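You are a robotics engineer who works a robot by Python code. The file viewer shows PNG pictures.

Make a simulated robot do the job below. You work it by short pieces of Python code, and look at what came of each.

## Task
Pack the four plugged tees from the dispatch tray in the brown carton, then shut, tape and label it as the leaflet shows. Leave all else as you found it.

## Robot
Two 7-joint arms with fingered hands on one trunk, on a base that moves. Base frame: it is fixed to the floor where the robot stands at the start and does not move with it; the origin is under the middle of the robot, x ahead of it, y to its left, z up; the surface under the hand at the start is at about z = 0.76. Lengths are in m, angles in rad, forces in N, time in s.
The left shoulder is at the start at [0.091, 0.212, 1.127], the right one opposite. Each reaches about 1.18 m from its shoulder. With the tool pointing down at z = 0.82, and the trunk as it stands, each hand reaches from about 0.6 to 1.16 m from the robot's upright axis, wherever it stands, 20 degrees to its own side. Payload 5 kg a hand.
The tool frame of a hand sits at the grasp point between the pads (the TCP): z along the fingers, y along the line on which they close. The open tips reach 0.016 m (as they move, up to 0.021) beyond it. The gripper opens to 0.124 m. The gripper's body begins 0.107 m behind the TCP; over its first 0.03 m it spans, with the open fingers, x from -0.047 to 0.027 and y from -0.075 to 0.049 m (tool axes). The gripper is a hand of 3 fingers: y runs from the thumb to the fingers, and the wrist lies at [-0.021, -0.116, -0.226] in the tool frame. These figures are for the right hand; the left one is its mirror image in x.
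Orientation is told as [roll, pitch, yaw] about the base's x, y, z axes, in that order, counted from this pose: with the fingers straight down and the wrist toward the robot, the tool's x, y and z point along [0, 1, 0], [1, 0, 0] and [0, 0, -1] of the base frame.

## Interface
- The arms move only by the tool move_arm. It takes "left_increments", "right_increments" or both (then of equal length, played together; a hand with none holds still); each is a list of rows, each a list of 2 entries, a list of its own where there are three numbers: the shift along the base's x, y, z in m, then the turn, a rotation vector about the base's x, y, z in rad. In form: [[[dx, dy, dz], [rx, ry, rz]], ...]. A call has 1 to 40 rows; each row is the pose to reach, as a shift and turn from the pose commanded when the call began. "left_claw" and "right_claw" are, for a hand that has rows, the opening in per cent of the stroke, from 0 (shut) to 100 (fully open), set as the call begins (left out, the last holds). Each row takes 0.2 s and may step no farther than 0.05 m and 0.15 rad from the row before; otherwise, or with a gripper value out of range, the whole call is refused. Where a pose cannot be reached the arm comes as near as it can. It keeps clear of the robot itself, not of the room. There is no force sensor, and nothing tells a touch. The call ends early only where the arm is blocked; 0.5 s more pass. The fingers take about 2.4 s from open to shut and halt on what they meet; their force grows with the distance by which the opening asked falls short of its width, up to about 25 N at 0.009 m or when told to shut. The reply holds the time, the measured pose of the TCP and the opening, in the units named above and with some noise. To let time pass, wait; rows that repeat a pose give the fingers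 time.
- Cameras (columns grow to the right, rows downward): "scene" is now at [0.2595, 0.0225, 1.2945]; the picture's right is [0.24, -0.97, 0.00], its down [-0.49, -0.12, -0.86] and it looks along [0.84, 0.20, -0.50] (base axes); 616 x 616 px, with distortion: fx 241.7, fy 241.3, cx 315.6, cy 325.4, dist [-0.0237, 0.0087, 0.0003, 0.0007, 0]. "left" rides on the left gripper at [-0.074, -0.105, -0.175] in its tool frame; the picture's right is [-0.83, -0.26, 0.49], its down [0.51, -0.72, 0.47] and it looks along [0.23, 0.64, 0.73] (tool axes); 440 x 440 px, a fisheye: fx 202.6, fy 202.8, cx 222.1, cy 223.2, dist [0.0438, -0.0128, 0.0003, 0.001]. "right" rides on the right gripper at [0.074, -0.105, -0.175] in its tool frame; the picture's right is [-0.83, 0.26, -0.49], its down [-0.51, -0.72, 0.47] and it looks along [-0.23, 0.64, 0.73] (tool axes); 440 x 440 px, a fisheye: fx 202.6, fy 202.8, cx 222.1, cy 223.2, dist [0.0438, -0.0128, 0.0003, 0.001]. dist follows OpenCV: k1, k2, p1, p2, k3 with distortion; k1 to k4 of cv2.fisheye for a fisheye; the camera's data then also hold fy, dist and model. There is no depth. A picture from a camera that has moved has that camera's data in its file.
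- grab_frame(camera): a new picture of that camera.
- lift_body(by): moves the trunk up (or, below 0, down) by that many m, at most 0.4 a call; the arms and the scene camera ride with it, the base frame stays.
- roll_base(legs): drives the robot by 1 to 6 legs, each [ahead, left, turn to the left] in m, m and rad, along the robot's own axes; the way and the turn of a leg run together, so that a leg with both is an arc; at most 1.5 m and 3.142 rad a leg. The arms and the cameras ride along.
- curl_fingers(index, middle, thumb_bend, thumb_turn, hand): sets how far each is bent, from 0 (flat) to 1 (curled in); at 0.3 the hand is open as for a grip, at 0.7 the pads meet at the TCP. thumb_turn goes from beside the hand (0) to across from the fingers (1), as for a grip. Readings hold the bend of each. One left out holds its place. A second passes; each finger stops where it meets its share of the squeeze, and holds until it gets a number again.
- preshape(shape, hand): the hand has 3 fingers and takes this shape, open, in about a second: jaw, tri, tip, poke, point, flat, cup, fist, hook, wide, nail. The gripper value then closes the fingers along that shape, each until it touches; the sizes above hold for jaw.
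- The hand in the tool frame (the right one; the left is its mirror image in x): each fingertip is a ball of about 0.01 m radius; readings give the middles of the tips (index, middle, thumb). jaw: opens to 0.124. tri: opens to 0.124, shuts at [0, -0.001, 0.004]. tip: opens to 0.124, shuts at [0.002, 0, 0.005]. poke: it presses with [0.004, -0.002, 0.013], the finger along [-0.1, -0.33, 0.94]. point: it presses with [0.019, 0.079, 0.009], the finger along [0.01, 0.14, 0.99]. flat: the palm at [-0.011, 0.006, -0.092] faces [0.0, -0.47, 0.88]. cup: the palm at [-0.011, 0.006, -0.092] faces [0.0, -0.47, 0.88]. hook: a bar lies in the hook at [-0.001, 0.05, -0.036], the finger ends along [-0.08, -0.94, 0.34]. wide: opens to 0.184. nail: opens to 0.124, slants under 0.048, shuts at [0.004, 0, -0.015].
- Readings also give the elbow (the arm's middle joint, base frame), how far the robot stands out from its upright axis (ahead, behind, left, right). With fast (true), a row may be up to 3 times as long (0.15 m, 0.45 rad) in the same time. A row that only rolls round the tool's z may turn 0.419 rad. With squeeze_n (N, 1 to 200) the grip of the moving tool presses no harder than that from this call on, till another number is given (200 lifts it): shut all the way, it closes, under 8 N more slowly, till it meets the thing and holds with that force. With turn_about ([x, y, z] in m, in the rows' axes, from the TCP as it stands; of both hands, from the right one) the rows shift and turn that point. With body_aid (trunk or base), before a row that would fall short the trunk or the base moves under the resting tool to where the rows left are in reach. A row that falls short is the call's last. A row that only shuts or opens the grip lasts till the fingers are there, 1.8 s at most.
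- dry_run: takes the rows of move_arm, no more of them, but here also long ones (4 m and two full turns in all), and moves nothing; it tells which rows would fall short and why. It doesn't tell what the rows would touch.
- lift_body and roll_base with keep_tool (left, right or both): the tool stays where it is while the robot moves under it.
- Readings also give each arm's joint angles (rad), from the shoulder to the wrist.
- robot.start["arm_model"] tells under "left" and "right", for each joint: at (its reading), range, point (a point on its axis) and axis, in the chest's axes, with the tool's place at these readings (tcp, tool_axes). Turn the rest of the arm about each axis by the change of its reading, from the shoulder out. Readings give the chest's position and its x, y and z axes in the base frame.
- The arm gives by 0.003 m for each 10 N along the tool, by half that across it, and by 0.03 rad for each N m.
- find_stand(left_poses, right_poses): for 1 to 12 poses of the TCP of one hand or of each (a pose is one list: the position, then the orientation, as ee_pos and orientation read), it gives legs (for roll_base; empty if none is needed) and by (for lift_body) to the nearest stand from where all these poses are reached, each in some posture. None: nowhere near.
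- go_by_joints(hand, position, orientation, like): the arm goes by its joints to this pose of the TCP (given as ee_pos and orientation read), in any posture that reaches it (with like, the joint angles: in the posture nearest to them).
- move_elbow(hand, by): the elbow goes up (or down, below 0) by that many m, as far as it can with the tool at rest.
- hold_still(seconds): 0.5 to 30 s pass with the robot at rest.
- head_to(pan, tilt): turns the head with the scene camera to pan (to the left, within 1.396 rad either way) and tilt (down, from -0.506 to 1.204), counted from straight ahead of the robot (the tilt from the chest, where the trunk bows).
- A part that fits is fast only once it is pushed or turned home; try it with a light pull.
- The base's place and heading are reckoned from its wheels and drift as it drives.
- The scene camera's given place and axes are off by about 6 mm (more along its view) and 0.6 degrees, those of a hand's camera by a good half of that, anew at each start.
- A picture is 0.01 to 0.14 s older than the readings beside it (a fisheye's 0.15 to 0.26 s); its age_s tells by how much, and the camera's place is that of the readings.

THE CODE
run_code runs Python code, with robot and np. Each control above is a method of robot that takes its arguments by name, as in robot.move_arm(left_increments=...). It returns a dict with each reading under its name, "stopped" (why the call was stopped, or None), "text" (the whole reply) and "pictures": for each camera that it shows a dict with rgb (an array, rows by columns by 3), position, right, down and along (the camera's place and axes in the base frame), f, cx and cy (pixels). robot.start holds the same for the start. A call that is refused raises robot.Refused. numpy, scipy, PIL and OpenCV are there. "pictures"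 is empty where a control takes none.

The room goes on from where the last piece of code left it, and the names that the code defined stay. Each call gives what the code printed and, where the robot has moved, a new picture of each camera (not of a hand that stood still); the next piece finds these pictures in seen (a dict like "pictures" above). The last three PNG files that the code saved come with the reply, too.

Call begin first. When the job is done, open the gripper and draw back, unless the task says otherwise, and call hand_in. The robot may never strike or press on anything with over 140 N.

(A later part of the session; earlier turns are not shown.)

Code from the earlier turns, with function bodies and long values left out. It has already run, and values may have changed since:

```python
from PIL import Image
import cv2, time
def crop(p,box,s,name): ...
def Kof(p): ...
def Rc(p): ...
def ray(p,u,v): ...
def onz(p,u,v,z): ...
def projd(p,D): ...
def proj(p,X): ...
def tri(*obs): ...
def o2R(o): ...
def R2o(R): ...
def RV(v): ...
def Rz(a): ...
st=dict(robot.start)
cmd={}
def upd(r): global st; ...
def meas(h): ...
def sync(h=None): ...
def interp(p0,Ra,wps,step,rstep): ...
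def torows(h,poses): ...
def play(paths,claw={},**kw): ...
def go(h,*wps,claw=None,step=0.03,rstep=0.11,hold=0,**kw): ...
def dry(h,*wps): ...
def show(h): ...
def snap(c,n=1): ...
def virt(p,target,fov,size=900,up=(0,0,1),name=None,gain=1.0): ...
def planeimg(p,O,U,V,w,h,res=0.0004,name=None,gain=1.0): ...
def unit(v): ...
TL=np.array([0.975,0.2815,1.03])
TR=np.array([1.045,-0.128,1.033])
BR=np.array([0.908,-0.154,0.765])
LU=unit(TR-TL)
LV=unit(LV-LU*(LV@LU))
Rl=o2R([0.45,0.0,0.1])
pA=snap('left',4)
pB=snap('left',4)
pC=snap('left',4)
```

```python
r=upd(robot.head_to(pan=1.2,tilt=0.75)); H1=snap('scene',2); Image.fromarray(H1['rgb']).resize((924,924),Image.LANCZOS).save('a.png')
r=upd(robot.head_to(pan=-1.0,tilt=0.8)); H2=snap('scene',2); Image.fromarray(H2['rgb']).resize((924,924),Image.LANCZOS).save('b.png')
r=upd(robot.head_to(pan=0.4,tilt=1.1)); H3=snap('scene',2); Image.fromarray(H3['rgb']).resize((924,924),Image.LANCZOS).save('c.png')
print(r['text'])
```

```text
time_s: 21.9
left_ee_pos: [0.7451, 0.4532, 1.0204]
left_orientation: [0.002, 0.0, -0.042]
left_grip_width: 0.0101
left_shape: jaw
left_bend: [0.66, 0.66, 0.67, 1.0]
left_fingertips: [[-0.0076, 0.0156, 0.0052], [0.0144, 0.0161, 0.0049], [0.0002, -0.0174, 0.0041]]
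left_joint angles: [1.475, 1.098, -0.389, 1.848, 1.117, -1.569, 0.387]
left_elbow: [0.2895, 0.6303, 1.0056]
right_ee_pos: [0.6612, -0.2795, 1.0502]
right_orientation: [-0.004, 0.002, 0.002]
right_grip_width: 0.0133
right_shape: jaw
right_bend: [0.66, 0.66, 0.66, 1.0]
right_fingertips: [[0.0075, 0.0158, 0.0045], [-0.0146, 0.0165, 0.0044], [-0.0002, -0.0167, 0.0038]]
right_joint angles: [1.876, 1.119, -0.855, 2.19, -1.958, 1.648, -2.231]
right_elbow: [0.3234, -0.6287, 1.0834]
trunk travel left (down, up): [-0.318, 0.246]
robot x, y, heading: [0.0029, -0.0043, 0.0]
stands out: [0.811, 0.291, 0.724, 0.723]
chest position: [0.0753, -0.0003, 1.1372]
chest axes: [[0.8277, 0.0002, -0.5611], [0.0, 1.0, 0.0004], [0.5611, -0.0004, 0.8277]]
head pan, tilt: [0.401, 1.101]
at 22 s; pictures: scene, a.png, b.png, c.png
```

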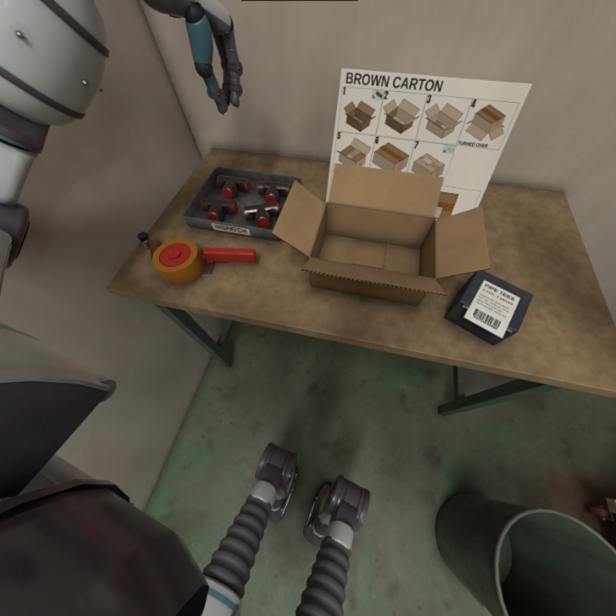

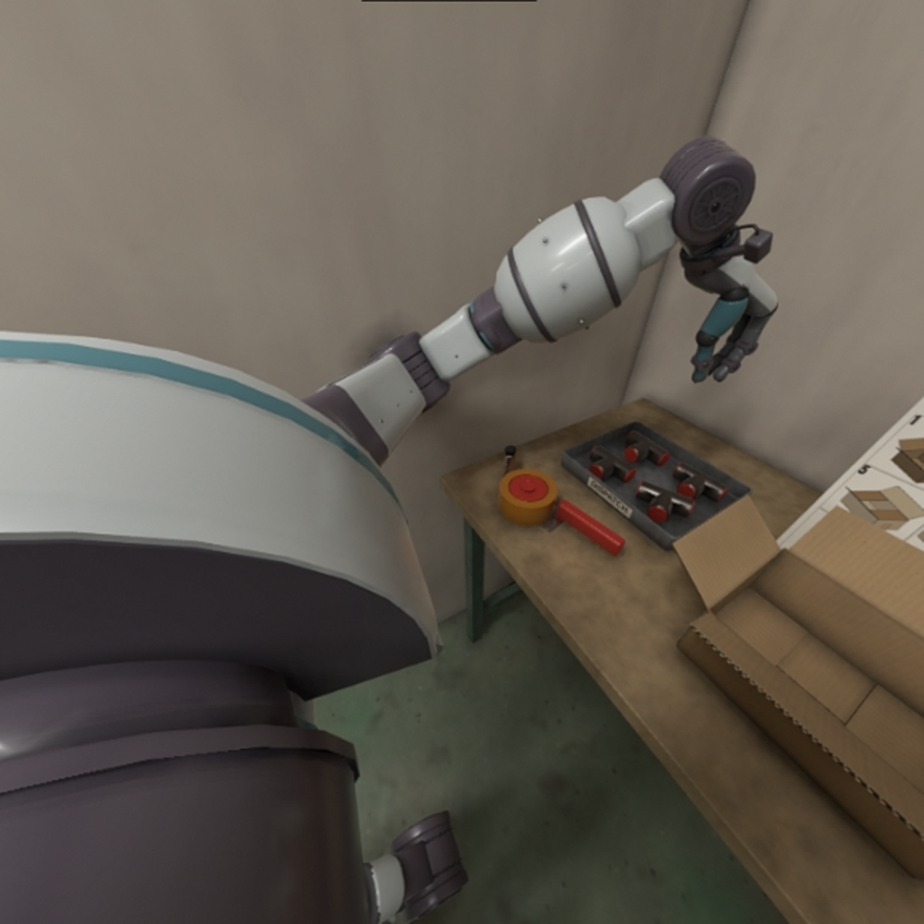

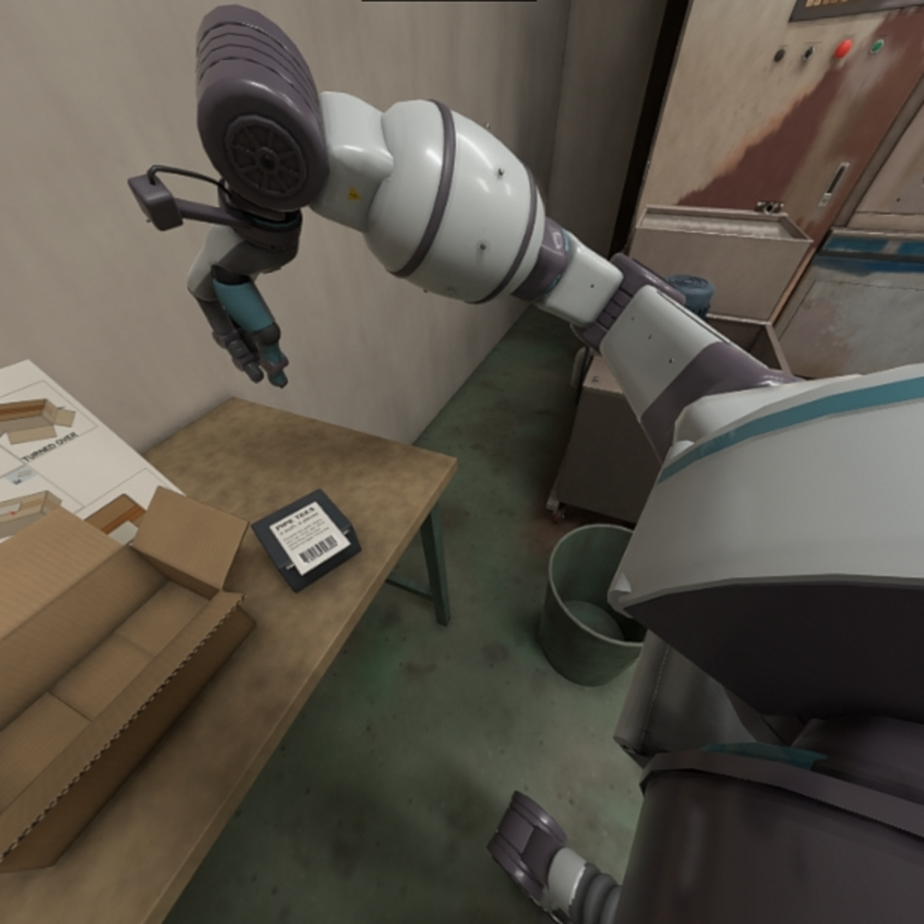

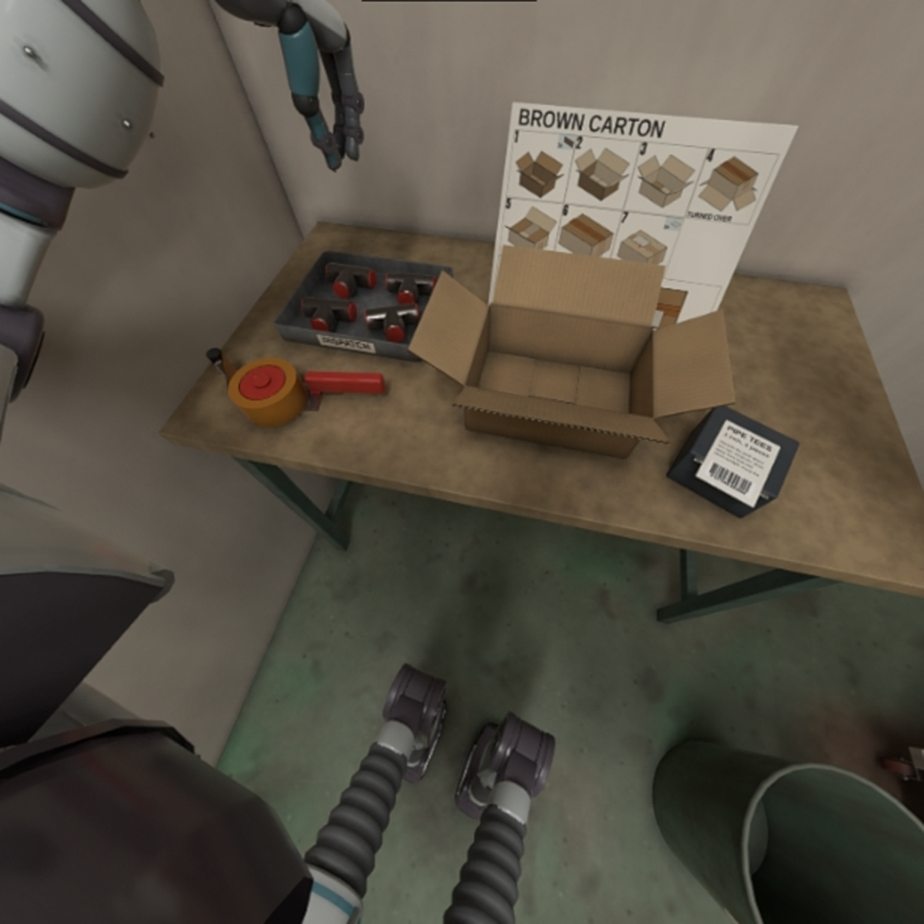

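```python
for uv in [(215,362),(180,435),(148,508)]: print('wall foot',onz(H3,*uv,0))
print('wall foot H1',onz(H1,295,414,0),onz(H1,310,406,0))
for n,(p,uv) in dict(NL=(H3,(108,289)),FL=(H3,(212,148.5)),FR=(H3,(565,191)),NR=(H2,(304,306)),FR2=(H2,(156,265)),N2=(H3,(615,391))).items(): print(n,onz(p,*uv,0.76))
print('bin',onz(H3,500,560,0.35),onz(H3,437,520,0))
r=upd(robot.move_elbow(hand='left',by=-0.18)); show('left'); print(st['stands out'])
r=upd(robot.move_elbow(hand='right',by=-0.15)); show('right')
r=upd(robot.head_to(pan=0.3,tilt=0.85))
```

```text
wall foot [0.3942 0.6861 0.    ]
wall foot [0.0217 0.6374 0.    ]
wall foot [-0.2649  0.5877  0.    ]
wall foot H1 [0.3246 0.7225 0.    ] [0.4191 0.7377 0.    ]
NL [0.3472 0.6369 0.76  ]
FL [0.9797 0.7586 0.76  ]
FR [ 1.2143 -0.4264  0.76  ]
NR [ 0.5591 -0.5424  0.76  ]
FR2 [ 1.1925 -0.4295  0.76  ]
N2 [ 0.5529 -0.4887  0.76  ]
bin [ 0.1664 -0.5625  0.35  ] [ 0.1724 -0.543   0.    ]
left [0.7449 0.4536 1.0202] [ 0.001 -0.004 -0.044] w 0.0101 err [-0.0003  0.0004  0.    ] q [1.374, 0.578, 0.138, 1.85, 0.637, -2.005, 0.021] elb [0.3986, 0.4786, 0.8679]
[0.81, 0.291, 0.565, 0.722]
right [ 0.6597 -0.2794  1.0502] [-0.003  0.001  0.002] w 0.0133 err [-0.0003  0.0006  0.0002] q [1.504, 0.791, -0.311, 2.19, -2.196, 2.009, -2.438] elb [0.3853, -0.5422, 0.9421]
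at 27 s; pictures: scene
```

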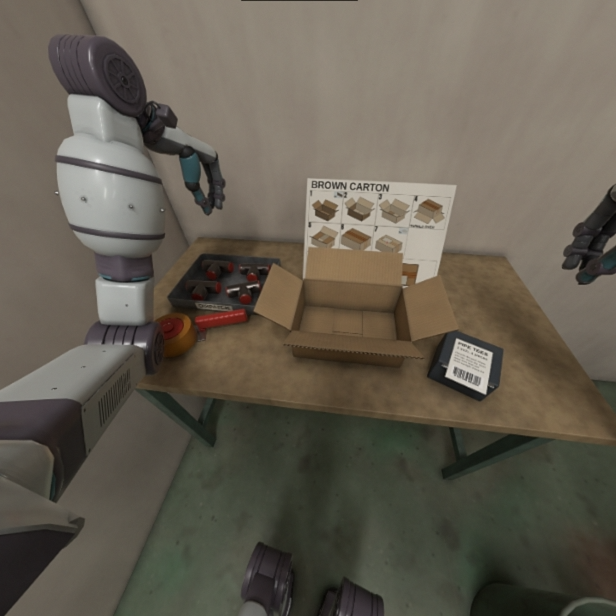

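```python
print(st['chest position'],st['chest axes'])
r=upd(robot.lift_body(by=0.1)); print(st['chest position'],st['chest axes']); sync(); show('left')
r=upd(robot.lift_body(by=0.1)); print(r['text']); sync()
```

```text
[0.0748, -0.0009, 1.1386] [[0.8278, 0.0, -0.5611], [0.0, 1.0, 0.0], [0.5611, 0.0, 0.8278]]
[0.0583, -0.001, 1.2339] [[0.8792, 0.0, -0.4765], [0.0, 1.0, 0.0001], [0.4765, 0.0, 0.8792]]
left [0.7449 0.4539 1.1197] [ 0.     0.    -0.043] w 0.0101 err [0. 0. 0.] q [1.297, 0.709, 0.0, 1.803, 0.775, -1.895, 0.133] elb [0.3628, 0.5237, 0.9966]
time_s: 30.4
left_ee_pos: [0.7447, 0.454, 1.2175]
left_orientation: [-0.002, -0.005, -0.044]
left_grip_width: 0.0101
left_shape: jaw
left_bend: [0.66, 0.66, 0.67, 1.0]
left_fingertips: [[-0.0076, 0.0156, 0.0052], [0.0144, 0.0161, 0.0049], [0.0002, -0.0174, 0.0041]]
left_joint angles: [1.134, 0.773, -0.136, 1.716, 0.831, -1.766, 0.173]
left_elbow: [0.3216, 0.5392, 1.129]
right_ee_pos: [0.6629, -0.2787, 1.2464]
right_orientation: [-0.003, -0.002, 0.006]
right_grip_width: 0.0133
right_shape: jaw
right_bend: [0.66, 0.66, 0.66, 1.0]
right_fingertips: [[0.0075, 0.0158, 0.0045], [-0.0146, 0.0165, 0.0044], [-0.0002, -0.0167, 0.0038]]
right_joint angles: [1.527, 1.031, -0.829, 2.072, -2.035, 1.642, -2.307]
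right_elbow: [0.3013, -0.611, 1.2683]
trunk travel left (down, up): [-0.518, 0.046]
robot x, y, heading: [0.0029, -0.0043, 0.0]
stands out: [0.812, 0.26, 0.631, 0.703]
chest position: [0.0214, 0.0014, 1.3396]
chest axes: [[0.9581, 0.0, -0.2865], [0.0, 1.0, -0.0001], [0.2865, 0.0001, 0.9581]]
head pan, tilt: [0.3, 0.852]
at 30 s; pictures: scene, right, left
```

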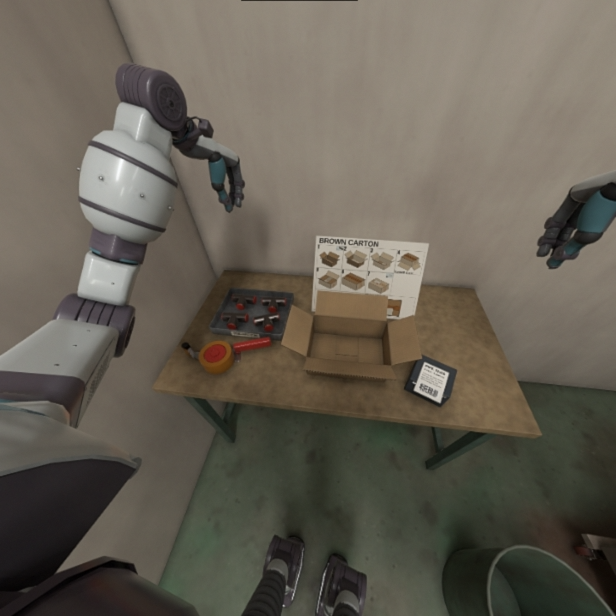

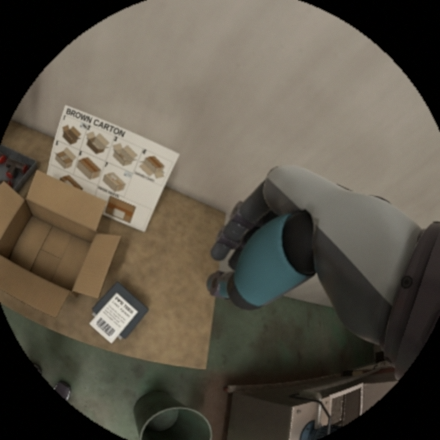

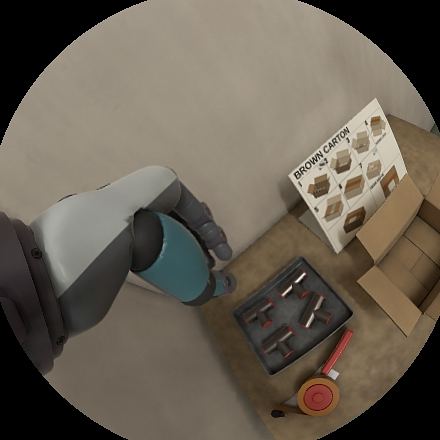

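```python
AM=robot.start['arm_model']
def fk(h,q,chest=None):
    m=AM[h]; R=np.eye(3); t=np.zeros(3); pts=[]; axs=[]
    for i in range(7):
        p=R@np.array(m['point'][i])+t; a=R@unit(m['axis'][i]); pts.append(p); axs.append(a)
        Q=RV(a*(q[i]-m['at'][i])); R=Q@R; t=Q@(t-p)+p
    tcp=R@np.array(m['tcp'])+t; TA=R@np.array(m['tool_axes']).T
    cp,C=chest if chest is not None else (np.array(st['chest position']),np.array(st['chest axes']).T)
    return C@tcp+cp,C@TA,np.array(pts)@C.T+cp,np.array(axs)@C.T
for h in ['left','right']:
    a=fk(h,st[h+'_joint angles']); print(a[0],meas(h)[0],R2o(a[1]),a[2],st[h+'_elbow'])
H4=seen['scene']
r=upd(robot.roll_base(legs=[[-0.08,-0.08,0],[0,0,0.178]])); sync(); print(r['text'])
```

```text
[0.7454 0.4543 1.2182] [0.7447 0.454  1.2175] [-0.0012 -0.0033 -0.0447] [[0.0406 0.1293 1.3339]
 [0.0406 0.2131 1.3338]
 [0.1173 0.3134 1.2655]
 [0.3225 0.5437 1.1304]
 [0.4363 0.5402 1.2214]
 [0.6299 0.481  1.4433]
 [0.6632 0.4795 1.3995]] [0.3216, 0.5392, 1.129]
[ 0.6622 -0.2773  1.2481] [ 0.6629 -0.2787  1.2464] [-0.0033 -0.0026  0.0078] [[ 0.0406 -0.1266  1.3339]
 [ 0.0406 -0.2103  1.3339]
 [ 0.1102 -0.3335  1.3097]
 [ 0.3023 -0.6071  1.2687]
 [ 0.4002 -0.5224  1.3356]
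 [ 0.5459 -0.2988  1.4734]
 [ 0.5791 -0.2987  1.4295]] [0.3013, -0.611, 1.2683]
time_s: 33.1
left_ee_pos: [0.5708, 0.5002, 1.2208]
left_orientation: [-0.002, -0.004, 0.136]
left_grip_width: 0.0101
left_shape: jaw
left_bend: [0.66, 0.66, 0.67, 1.0]
left_fingertips: [[-0.0076, 0.0156, 0.0052], [0.0144, 0.0161, 0.0049], [0.0002, -0.0174, 0.0041]]
left_joint angles: [1.136, 0.773, -0.134, 1.716, 0.831, -1.768, 0.173]
left_elbow: [0.1383, 0.5131, 1.1315]
right_ee_pos: [0.6193, -0.2356, 1.2521]
right_orientation: [-0.005, -0.001, 0.186]
right_grip_width: 0.0133
right_shape: jaw
right_bend: [0.66, 0.66, 0.66, 1.0]
right_fingertips: [[0.0075, 0.0158, 0.0045], [-0.0146, 0.0165, 0.0044], [-0.0002, -0.0167, 0.0038]]
right_joint angles: [1.531, 1.03, -0.829, 2.068, -2.032, 1.646, -2.309]
right_elbow: [0.3242, -0.6236, 1.2674]
trunk travel left (down, up): [-0.518, 0.045]
robot x, y, heading: [-0.0806, -0.0781, 0.185]
stands out: [0.811, 0.26, 0.631, 0.702]
chest position: [-0.0609, -0.0732, 1.3408]
chest axes: [[0.9432, 0.1707, -0.2851], [-0.1782, 0.984, -0.0001], [0.2806, 0.0509, 0.9585]]
head pan, tilt: [0.3, 0.852]
at 33 s; pictures: scene, right, left
```

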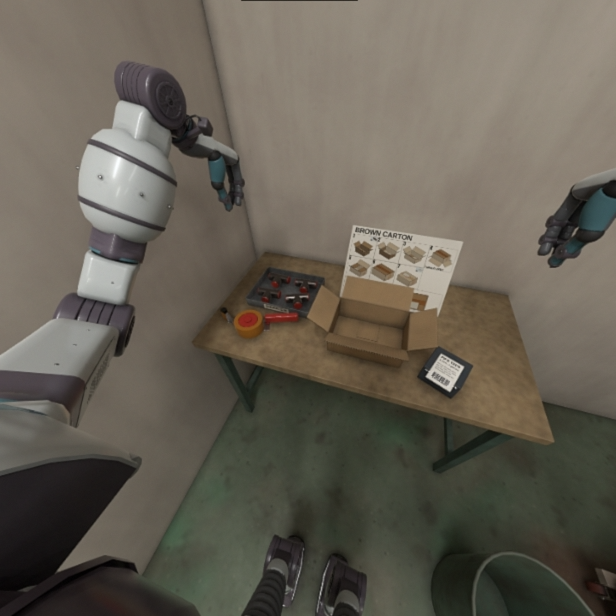

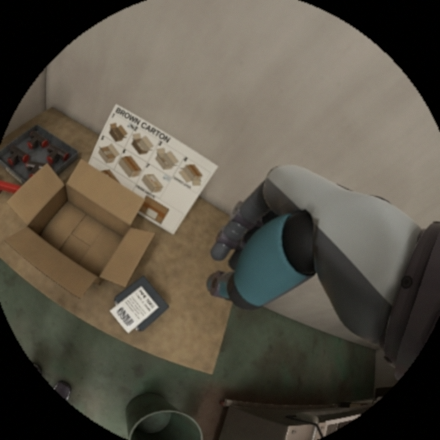

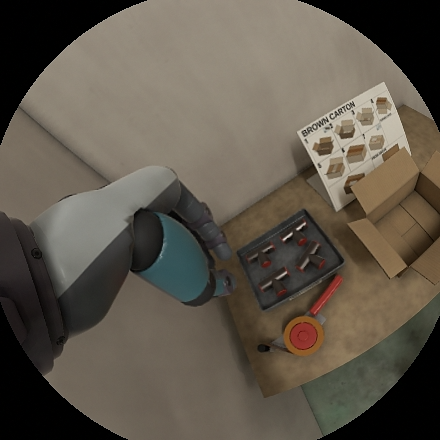

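```python
def wall(p): return (0.665+0.178*p[0]-p[1])*0.984
def show(h):
    a=fk(h,st[h+'_joint angles'])
    print(h,np.array(st[h+'_ee_pos']),np.array(st[h+'_orientation']),'w',st[h+'_grip_width'],'err',(meas(h)[0]-cmd[h][0]).round(4),'q',st[h+'_joint angles'],'elb',st[h+'_elbow'],('wall %.3f %.3f'%(wall(a[2][3]),wall(a[2][5])) if h=='left' else ''))
def gos(h,*wps,claw=None,step=0.03,rstep=0.11,seg=3,**kw):
    ps=interp(*cmd[h],wps,step,rstep)
    for i in range(0,len(ps),seg):
        r=play({h:ps[i:i+seg]},{h:claw if i==0 else None},**kw)
        if r.get('stopped') or np.linalg.norm(meas(h)[0]-cmd[h][0])>0.012: return False
        e=st[h+'_elbow']
        if h=='left' and wall(e)<0.15:
            print('elbow near wall',e,wall(e)); upd(robot.move_elbow(hand='left',by=-0.06))
            if wall(st['left_elbow'])<0.135: show(h); return False
    return True
upd(robot.lift_body(by=-0.08)); sync(); show('left')
dry('left',([0.56,0.56,0.9],o2R([0,0,0.1])))
print(gos('left',([0.56,0.56,0.89],o2R([0,0,0.1])))); show('left')
D1=snap('left',4); v=virt(D1,[0.49,0.49,0.79],80,1000,up=(1,0.18,0),name='a.png',gain=1.4)
```

```text
left [0.5703 0.5002 1.1428] [ 0.003 -0.007  0.136] w 0.0101 err [0. 0. 0.] q [1.286, 0.846, -0.136, 1.798, 0.904, -1.773, 0.236] elb [0.1433, 0.541, 1.0516] wall 0.150 0.237
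every row is in reach
left fingertips at the last pose, as now bent (base frame): [[0.577, 0.554, 0.893], [0.575, 0.577, 0.893], [0.543, 0.559, 0.894]]
elbow near wall [0.093, 0.5403, 1.0108] 0.13899393599999998
True
left [0.5593 0.5604 0.8878] [-0.008  0.001  0.1  ] w 0.0101 err [-0.0007  0.0004 -0.0022] q [0.852, 0.599, 0.188, 1.691, 0.675, -1.524, -0.148] elb [0.0819, 0.4449, 0.8955] wall 0.230 0.170
at 39 s; pictures: scene, right, left, a.png
```

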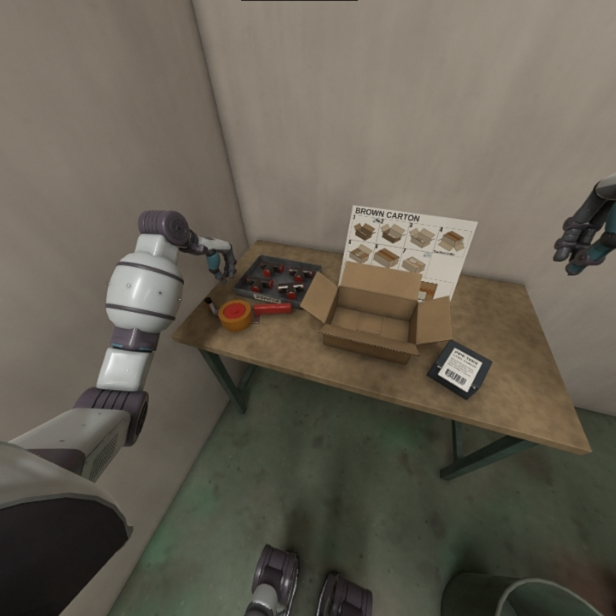

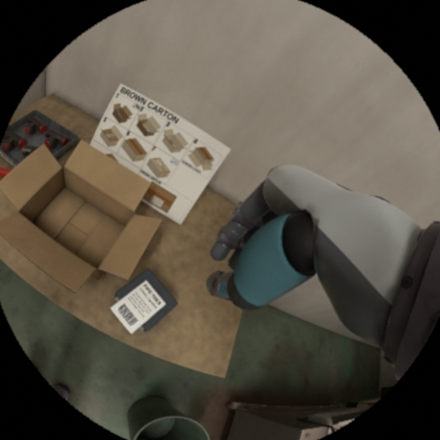

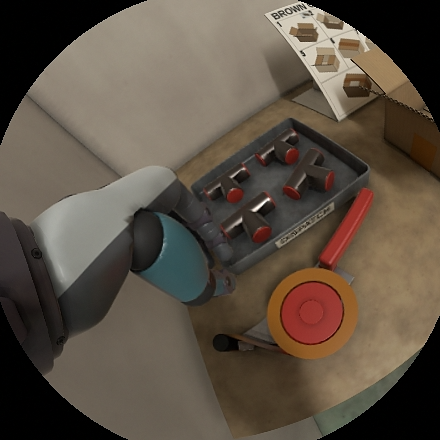

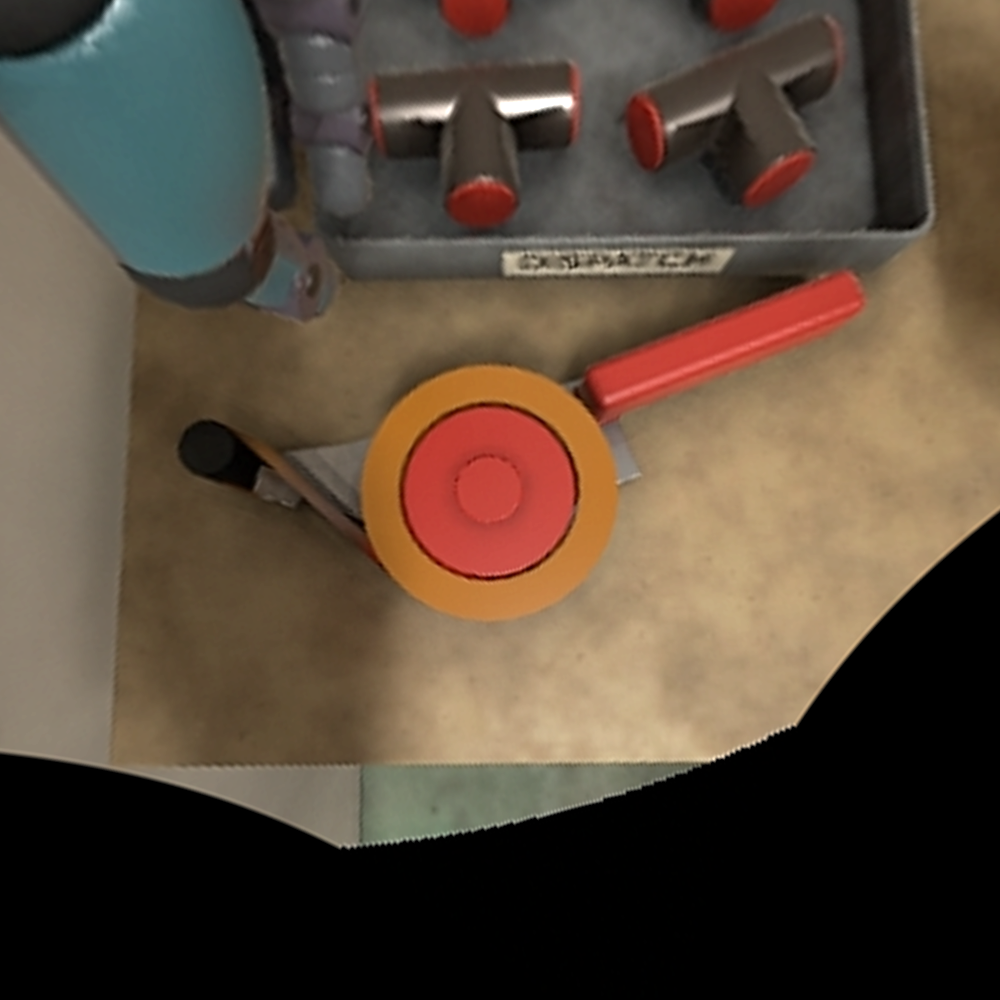

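```python
print(onz(D1,221,342,0.82),onz(D1,312,313,0.82))
gos('left',([0.58,0.62,0.85],o2R([0,0,0.3]))); show('left')
D2=snap('left',4); v=virt(D2,[0.49,0.56,0.79],50,900,up=(1,0.18,0),name='a.png',gain=1.6)
gos('left',([0.5,0.62,0.88],o2R([0,-0.3,0.6])),([0.47,0.62,0.86],o2R([0,-0.5,0.7]))); show('left')
D3=snap('left',4); v=virt(D3,[0.49,0.54,0.79],55,900,name='b.png',gain=1.6)
```

```text
[0.4872 0.6129 0.82  ] [0.4885 0.4934 0.82  ]
left [0.5799 0.6201 0.8468] [-0.003  0.     0.3  ] w 0.0101 err [-0.0001  0.0001 -0.0032] q [0.881, 0.585, 0.187, 1.538, 0.545, -1.408, -0.066] elb [0.091, 0.4434, 0.8975] wall 0.235 0.138
left [0.4699 0.6207 0.8572] [-0.003 -0.496  0.695] w 0.0101 err [-0.0001  0.0007 -0.0028] q [0.456, 0.342, 0.45, 2.009, 0.106, -1.005, 0.248] elb [-0.0536, 0.3179, 0.7971] wall 0.330 0.211
at 43 s; pictures: scene, left, a.png, b.png
```

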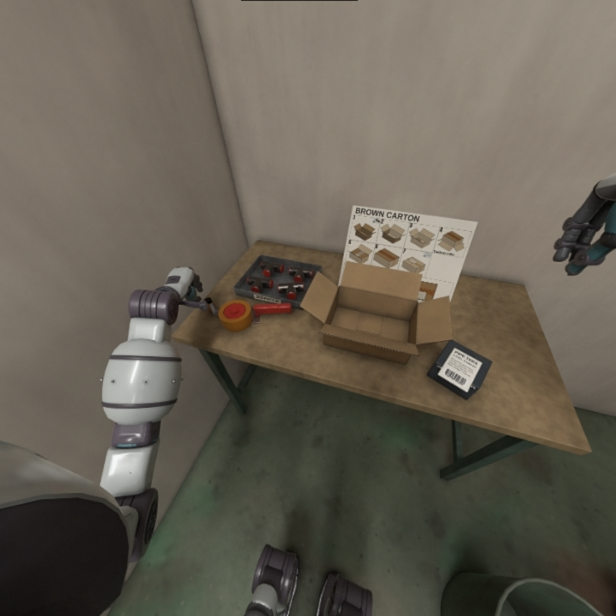

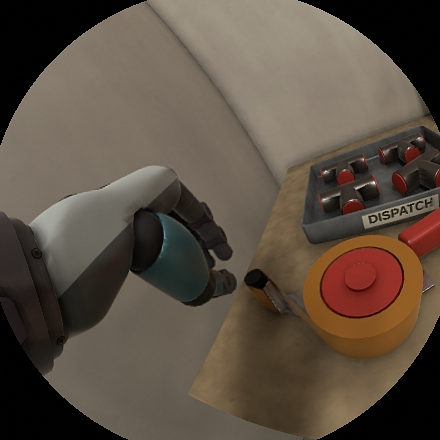

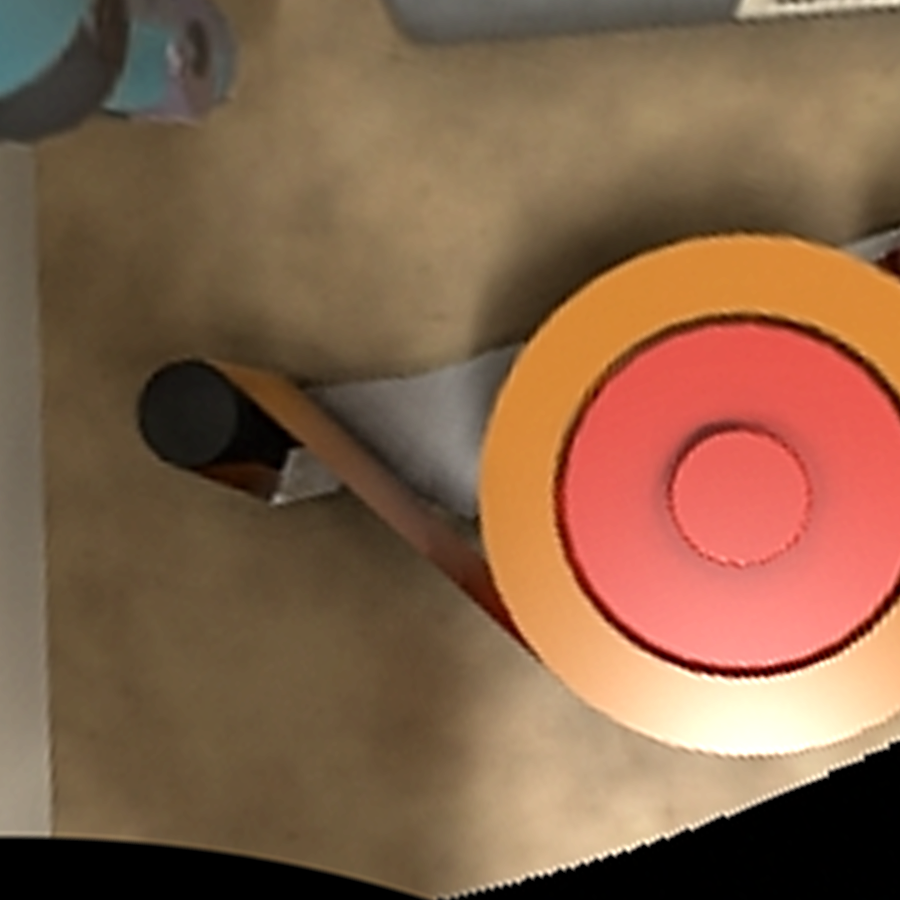

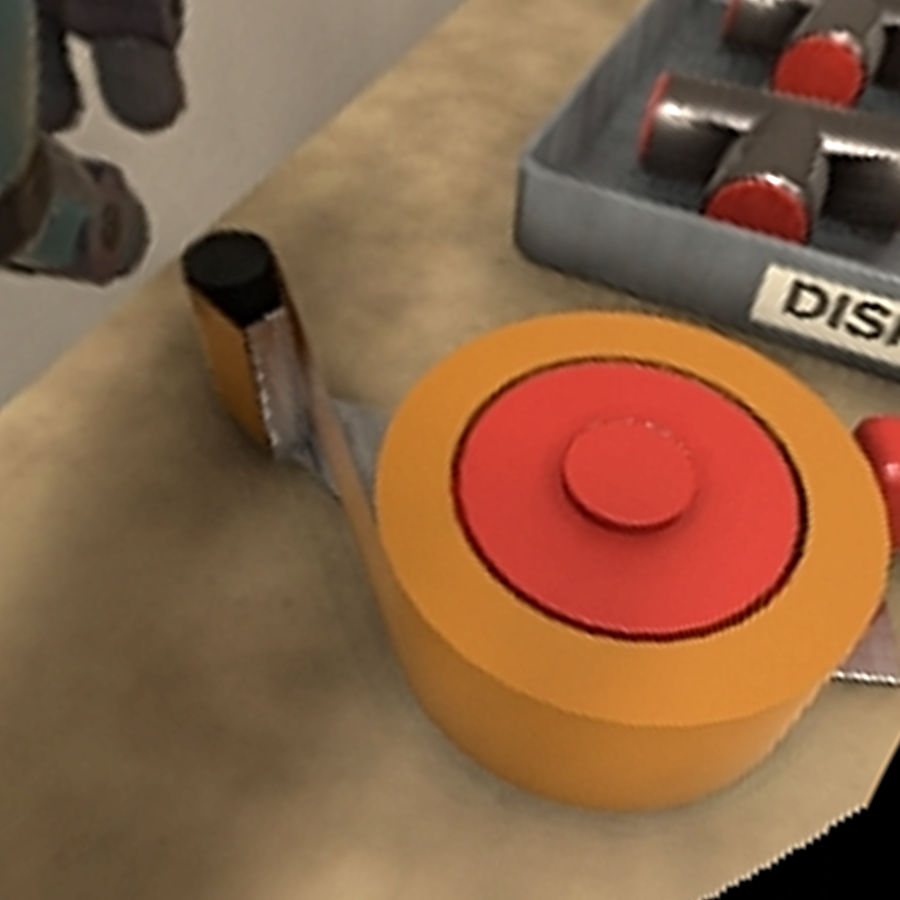

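```python
gos('left',([0.47,0.62,0.90],o2R([0,-0.5,0.7])),([0.55,0.50,0.89],o2R([0,-0.3,0.3]))); show('left')
D4=snap('left',4); V4=virt(D4,[0.53,0.39,0.78],55,900,name='a.png',gain=1.4)
gos('left',([0.66,0.50,0.87],o2R([0,0.1,0.1]))); show('left')
D5=snap('left',4); V5=virt(D5,[0.52,0.43,0.78],65,900,up=(1,0.18,0),name='b.png',gain=1.4)
V1=virt(D1,[0.49,0.49,0.79],80,1000,up=(1,0.18,0));V2=virt(D2,[0.49,0.56,0.79],50,900,up=(1,0.18,0));V3=virt(D3,[0.49,0.54,0.79],55,900)
print('roller top',tri((V1,207,448),(V2,188,414),(V3,228,259)))
print('knob top',tri((V1,489,489),(V2,739,497),(V3,630,472)))
print('blade top',tri((V2,275,503),(V3,245,328)))
```

```text
left [0.55   0.5009 0.889 ] [-0.002 -0.296  0.302] w 0.0101 err [ 0.      0.0009 -0.001 ] q [0.627, 0.483, 0.229, 1.99, 0.426, -1.269, 0.11] elb [0.0099, 0.3863, 0.8336] wall 0.276 0.259
left [0.6595 0.4999 0.8664] [-0.004  0.103  0.1  ] w 0.0101 err [-0.0005 -0.0001 -0.0036] q [1.075, 0.515, -0.052, 1.468, 0.562, -1.522, -0.073] elb [0.1723, 0.4226, 0.9208] wall 0.271 0.250
roller top (array([0.4884, 0.6167, 0.8141]), array([0.0009, 0.0008, 0.0015]))
knob top (array([0.4919, 0.4939, 0.816 ]), array([0.001 , 0.0006, 0.0009]))
blade top (array([0.4727, 0.5923, 0.8146]), array([0.0011, 0.0011]))
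at 48 s; pictures: scene, left, a.png, b.png
```

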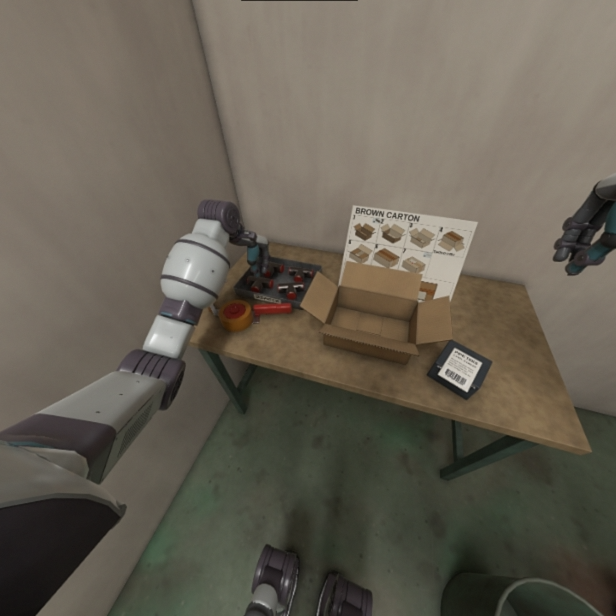

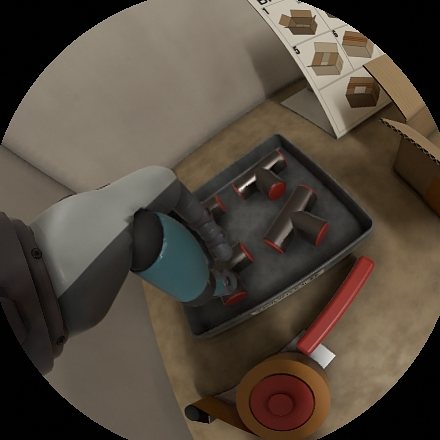

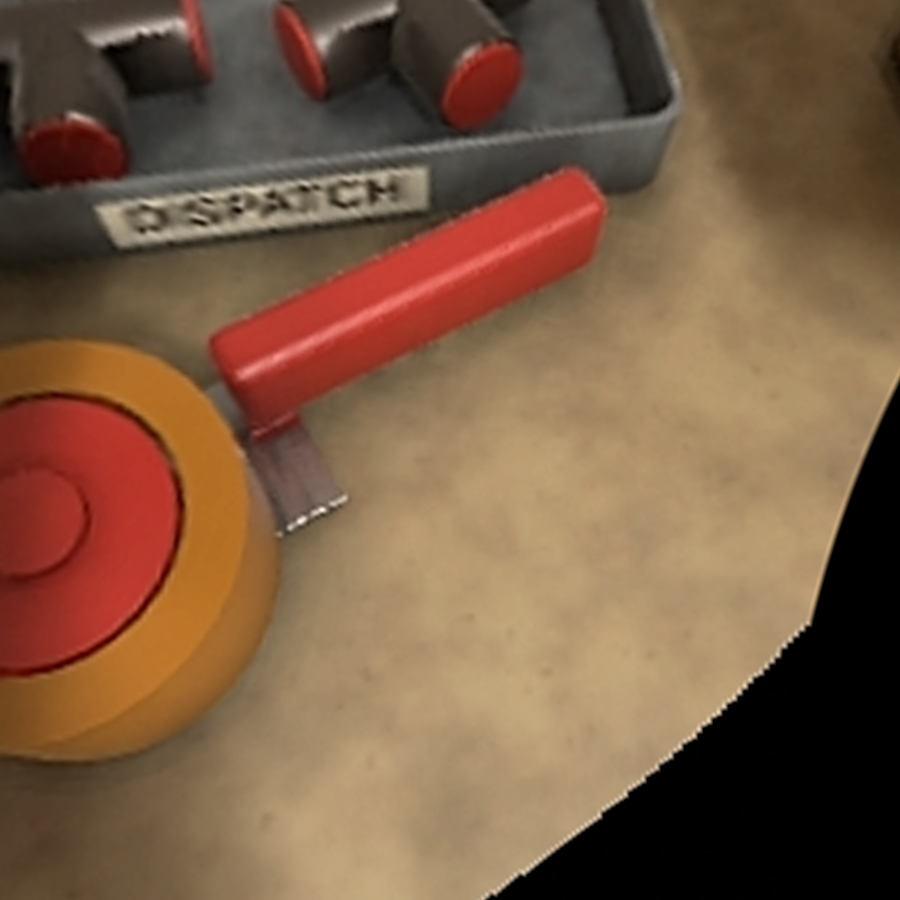

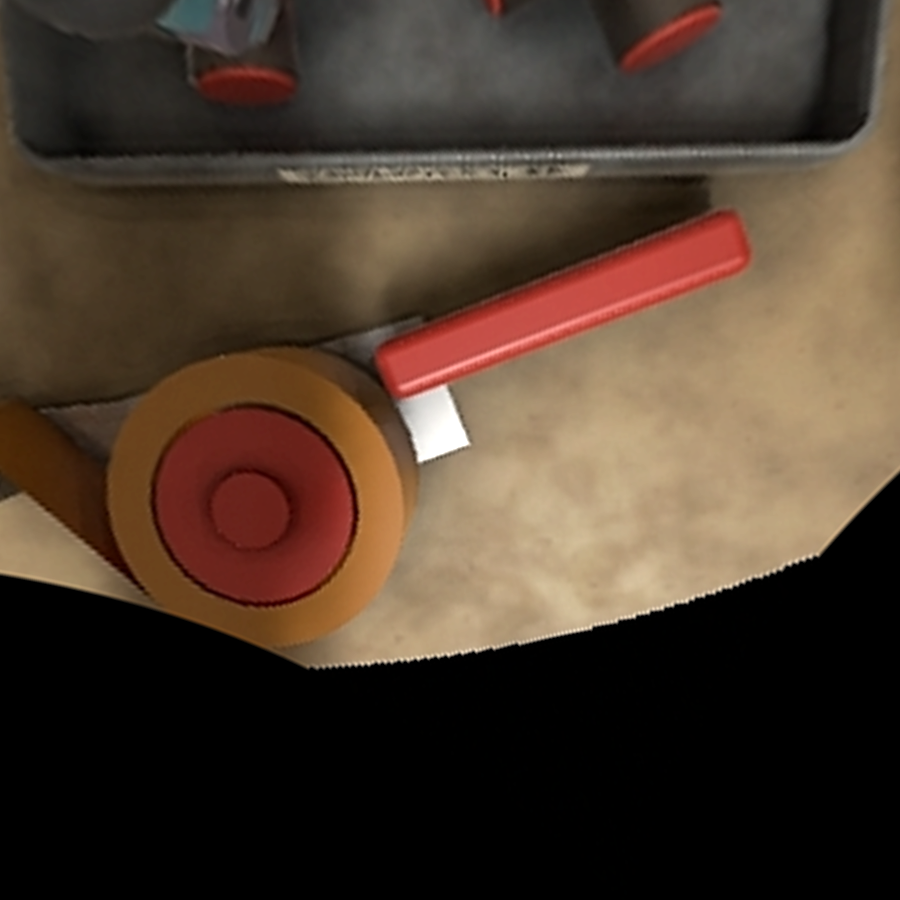

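```python
from PIL import ImageDraw
def topview(p,c,w,h,z,name,res=0.0004,gain=1.4,grid=0.02):
    # base-aligned: right=-y, down=-x
    O=np.array([c[0]+h/2,c[1]+w/2,z]); im=planeimg(p,O,[0,-1,0],[-1,0,0],w,h,res,None,gain)
    I=Image.fromarray(im); d=ImageDraw.Draw(I,'RGBA')
    for x in np.arange(np.ceil((O[0]-h)/grid)*grid,O[0],grid):
        v=(O[0]-x)/res; d.line([(0,v),(I.width,v)],fill=(0,255,255,50)); d.text((2,v-10),'%.2f'%x,fill=(255,255,0,255))
    for y in np.arange(np.ceil((O[1]-w)/grid)*grid,O[1],grid):
        u=(O[1]-y)/res; d.line([(u,0),(u,I.height)],fill=(0,255,255,50)); d.text((u+2,2),'%.2f'%y,fill=(255,255,0,255))
    I.save(name); print(name,'origin',O,'res',res)
    return lambda u,v: O+np.array([-v*res,-u*res,0])
print('handle end top near',tri((V1,862,300),(V4,603,203),(V5,746,258)))
print('handle base top near',tri((V1,603,405),(V4,237,378),(V5,397,388)))
print('plate corner',tri((V1,640,477),(V4,346,499),(V5,470,444)))
topview(D1,(0.53,0.48),0.36,0.22,0.804,'a.png',0.0003)
gos('left',([0.84,0.60,0.90],o2R([0,0.1,0.1]))); show('left')
T1=snap('left',4); topview(T1,(0.73,0.5),0.36,0.28,0.781,'b.png',0.00035,1.8)
```

```text
handle end top near (array([0.6079, 0.3438, 0.8011]), array([0.0005, 0.0004, 0.0002]))
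handle base top near (array([0.5419, 0.4522, 0.7988]), array([0.0022, 0.0014, 0.0012]))
plate corner (array([0.519 , 0.4231, 0.7599]), array([0.0016, 0.001 , 0.0007]))
a.png origin [0.64  0.66  0.804] res 0.0003
left [0.8342 0.597  0.8987] [-0.004  0.099  0.102] w 0.0101 err [-0.0058 -0.003  -0.0013] q [1.838, 0.367, -0.201, 0.148, 0.517, -1.033, -0.485] elb [0.3617, 0.3849, 1.189] wall 0.338 0.183
b.png origin [0.87  0.68  0.781] res 0.00035
at 52 s; pictures: scene, left, a.png, b.png
```

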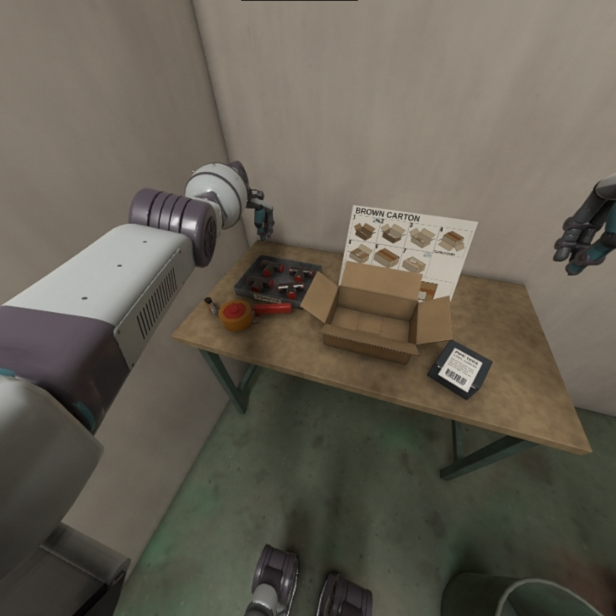

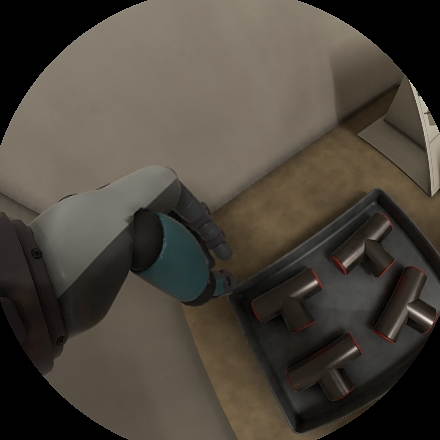

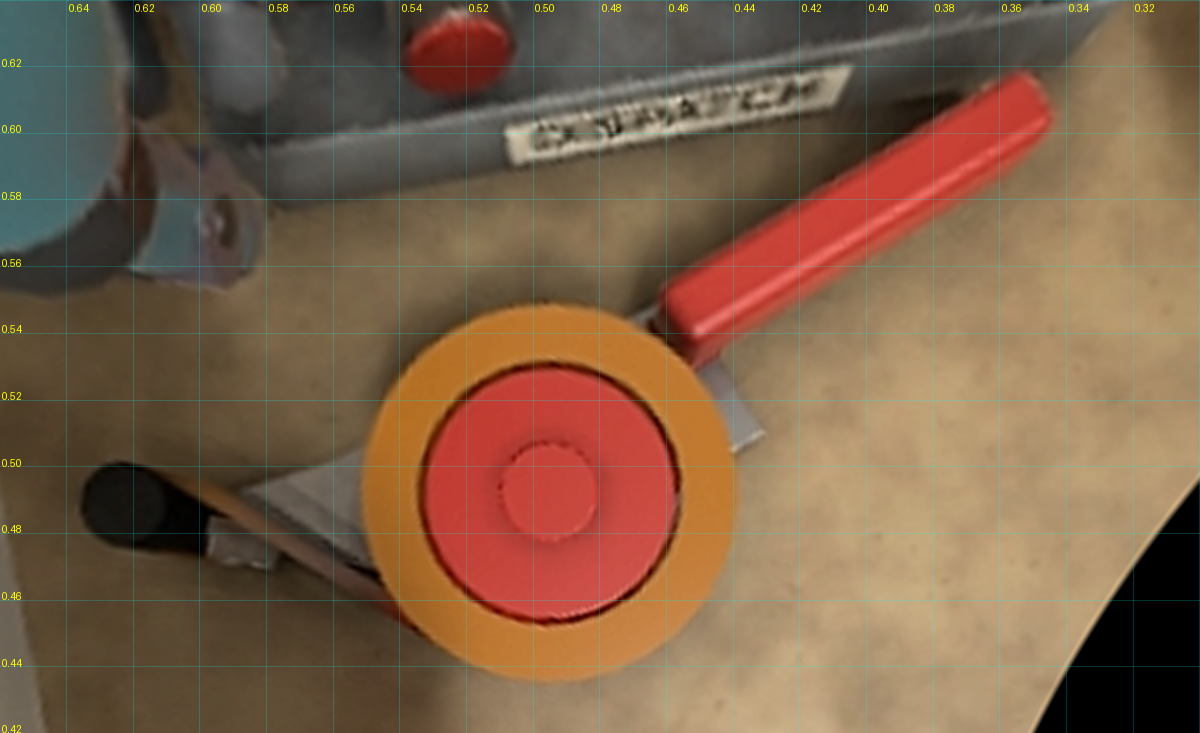

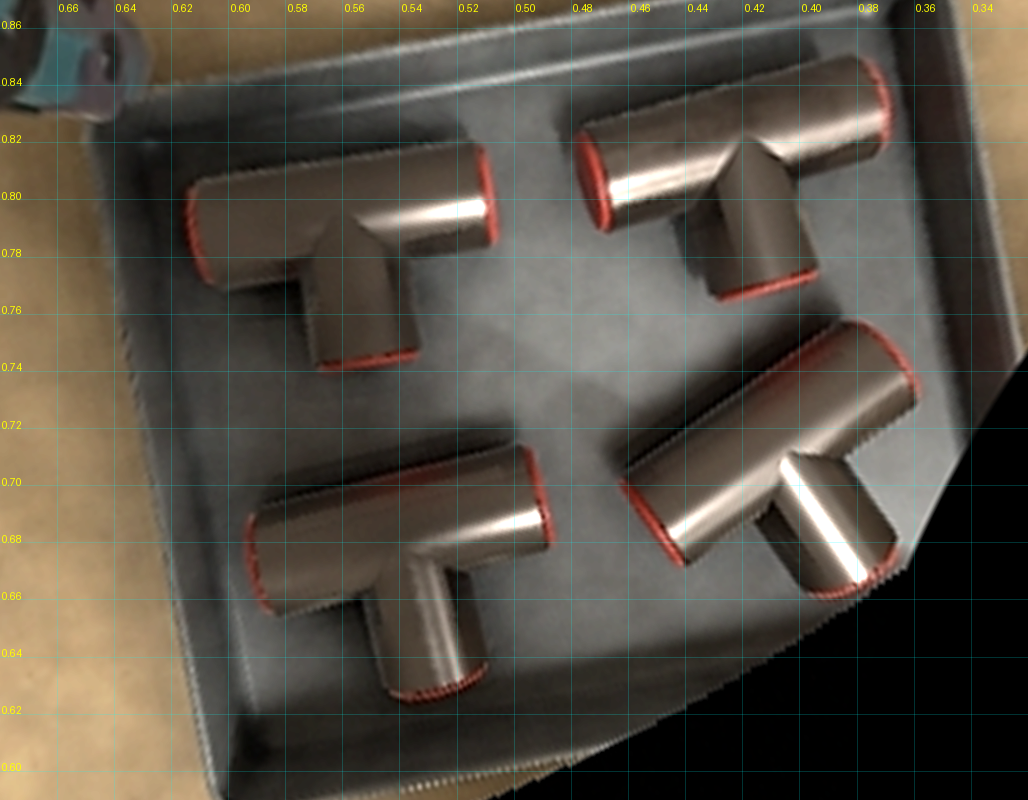

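```python
gos('left',([0.75,0.5,0.98],o2R([0,0.1,0.1])),([0.76,0.28,1.02],o2R([0,0.15,0.1])),([0.76,0.18,1.0],o2R([0,0.2,0.1]))); show('left')
C1=snap('left',4); VC1=virt(C1,[0.68,0.07,0.8],85,1000,up=(1,0.18,0),name='a.png',gain=1.2)
gos('left',([0.68,0.26,1.0],o2R([0,0.0,0.0]))); show('left')
C2=snap('left',4); VC2=virt(C2,[0.68,0.07,0.8],85,1000,up=(1,0.18,0),name='b.png',gain=1.2)
```

```text
left [0.7542 0.1771 0.9998] [0.001 0.2   0.103] w 0.0101 err [-0.0058 -0.0029 -0.0002] q [1.422, 0.22, -0.466, 1.459, 0.445, -1.813, 0.377] elb [0.3352, 0.302, 0.9975] wall 0.416 0.587
left [0.6742 0.2573 0.9975] [-0.004 -0.005  0.001] w 0.0101 err [-0.0058 -0.0027 -0.0025] q [1.201, 0.419, -0.326, 1.822, 0.534, -1.71, 0.279] elb [0.2324, 0.3817, 0.9375] wall 0.320 0.478
at 61 s; pictures: scene, left, a.png, b.png
```

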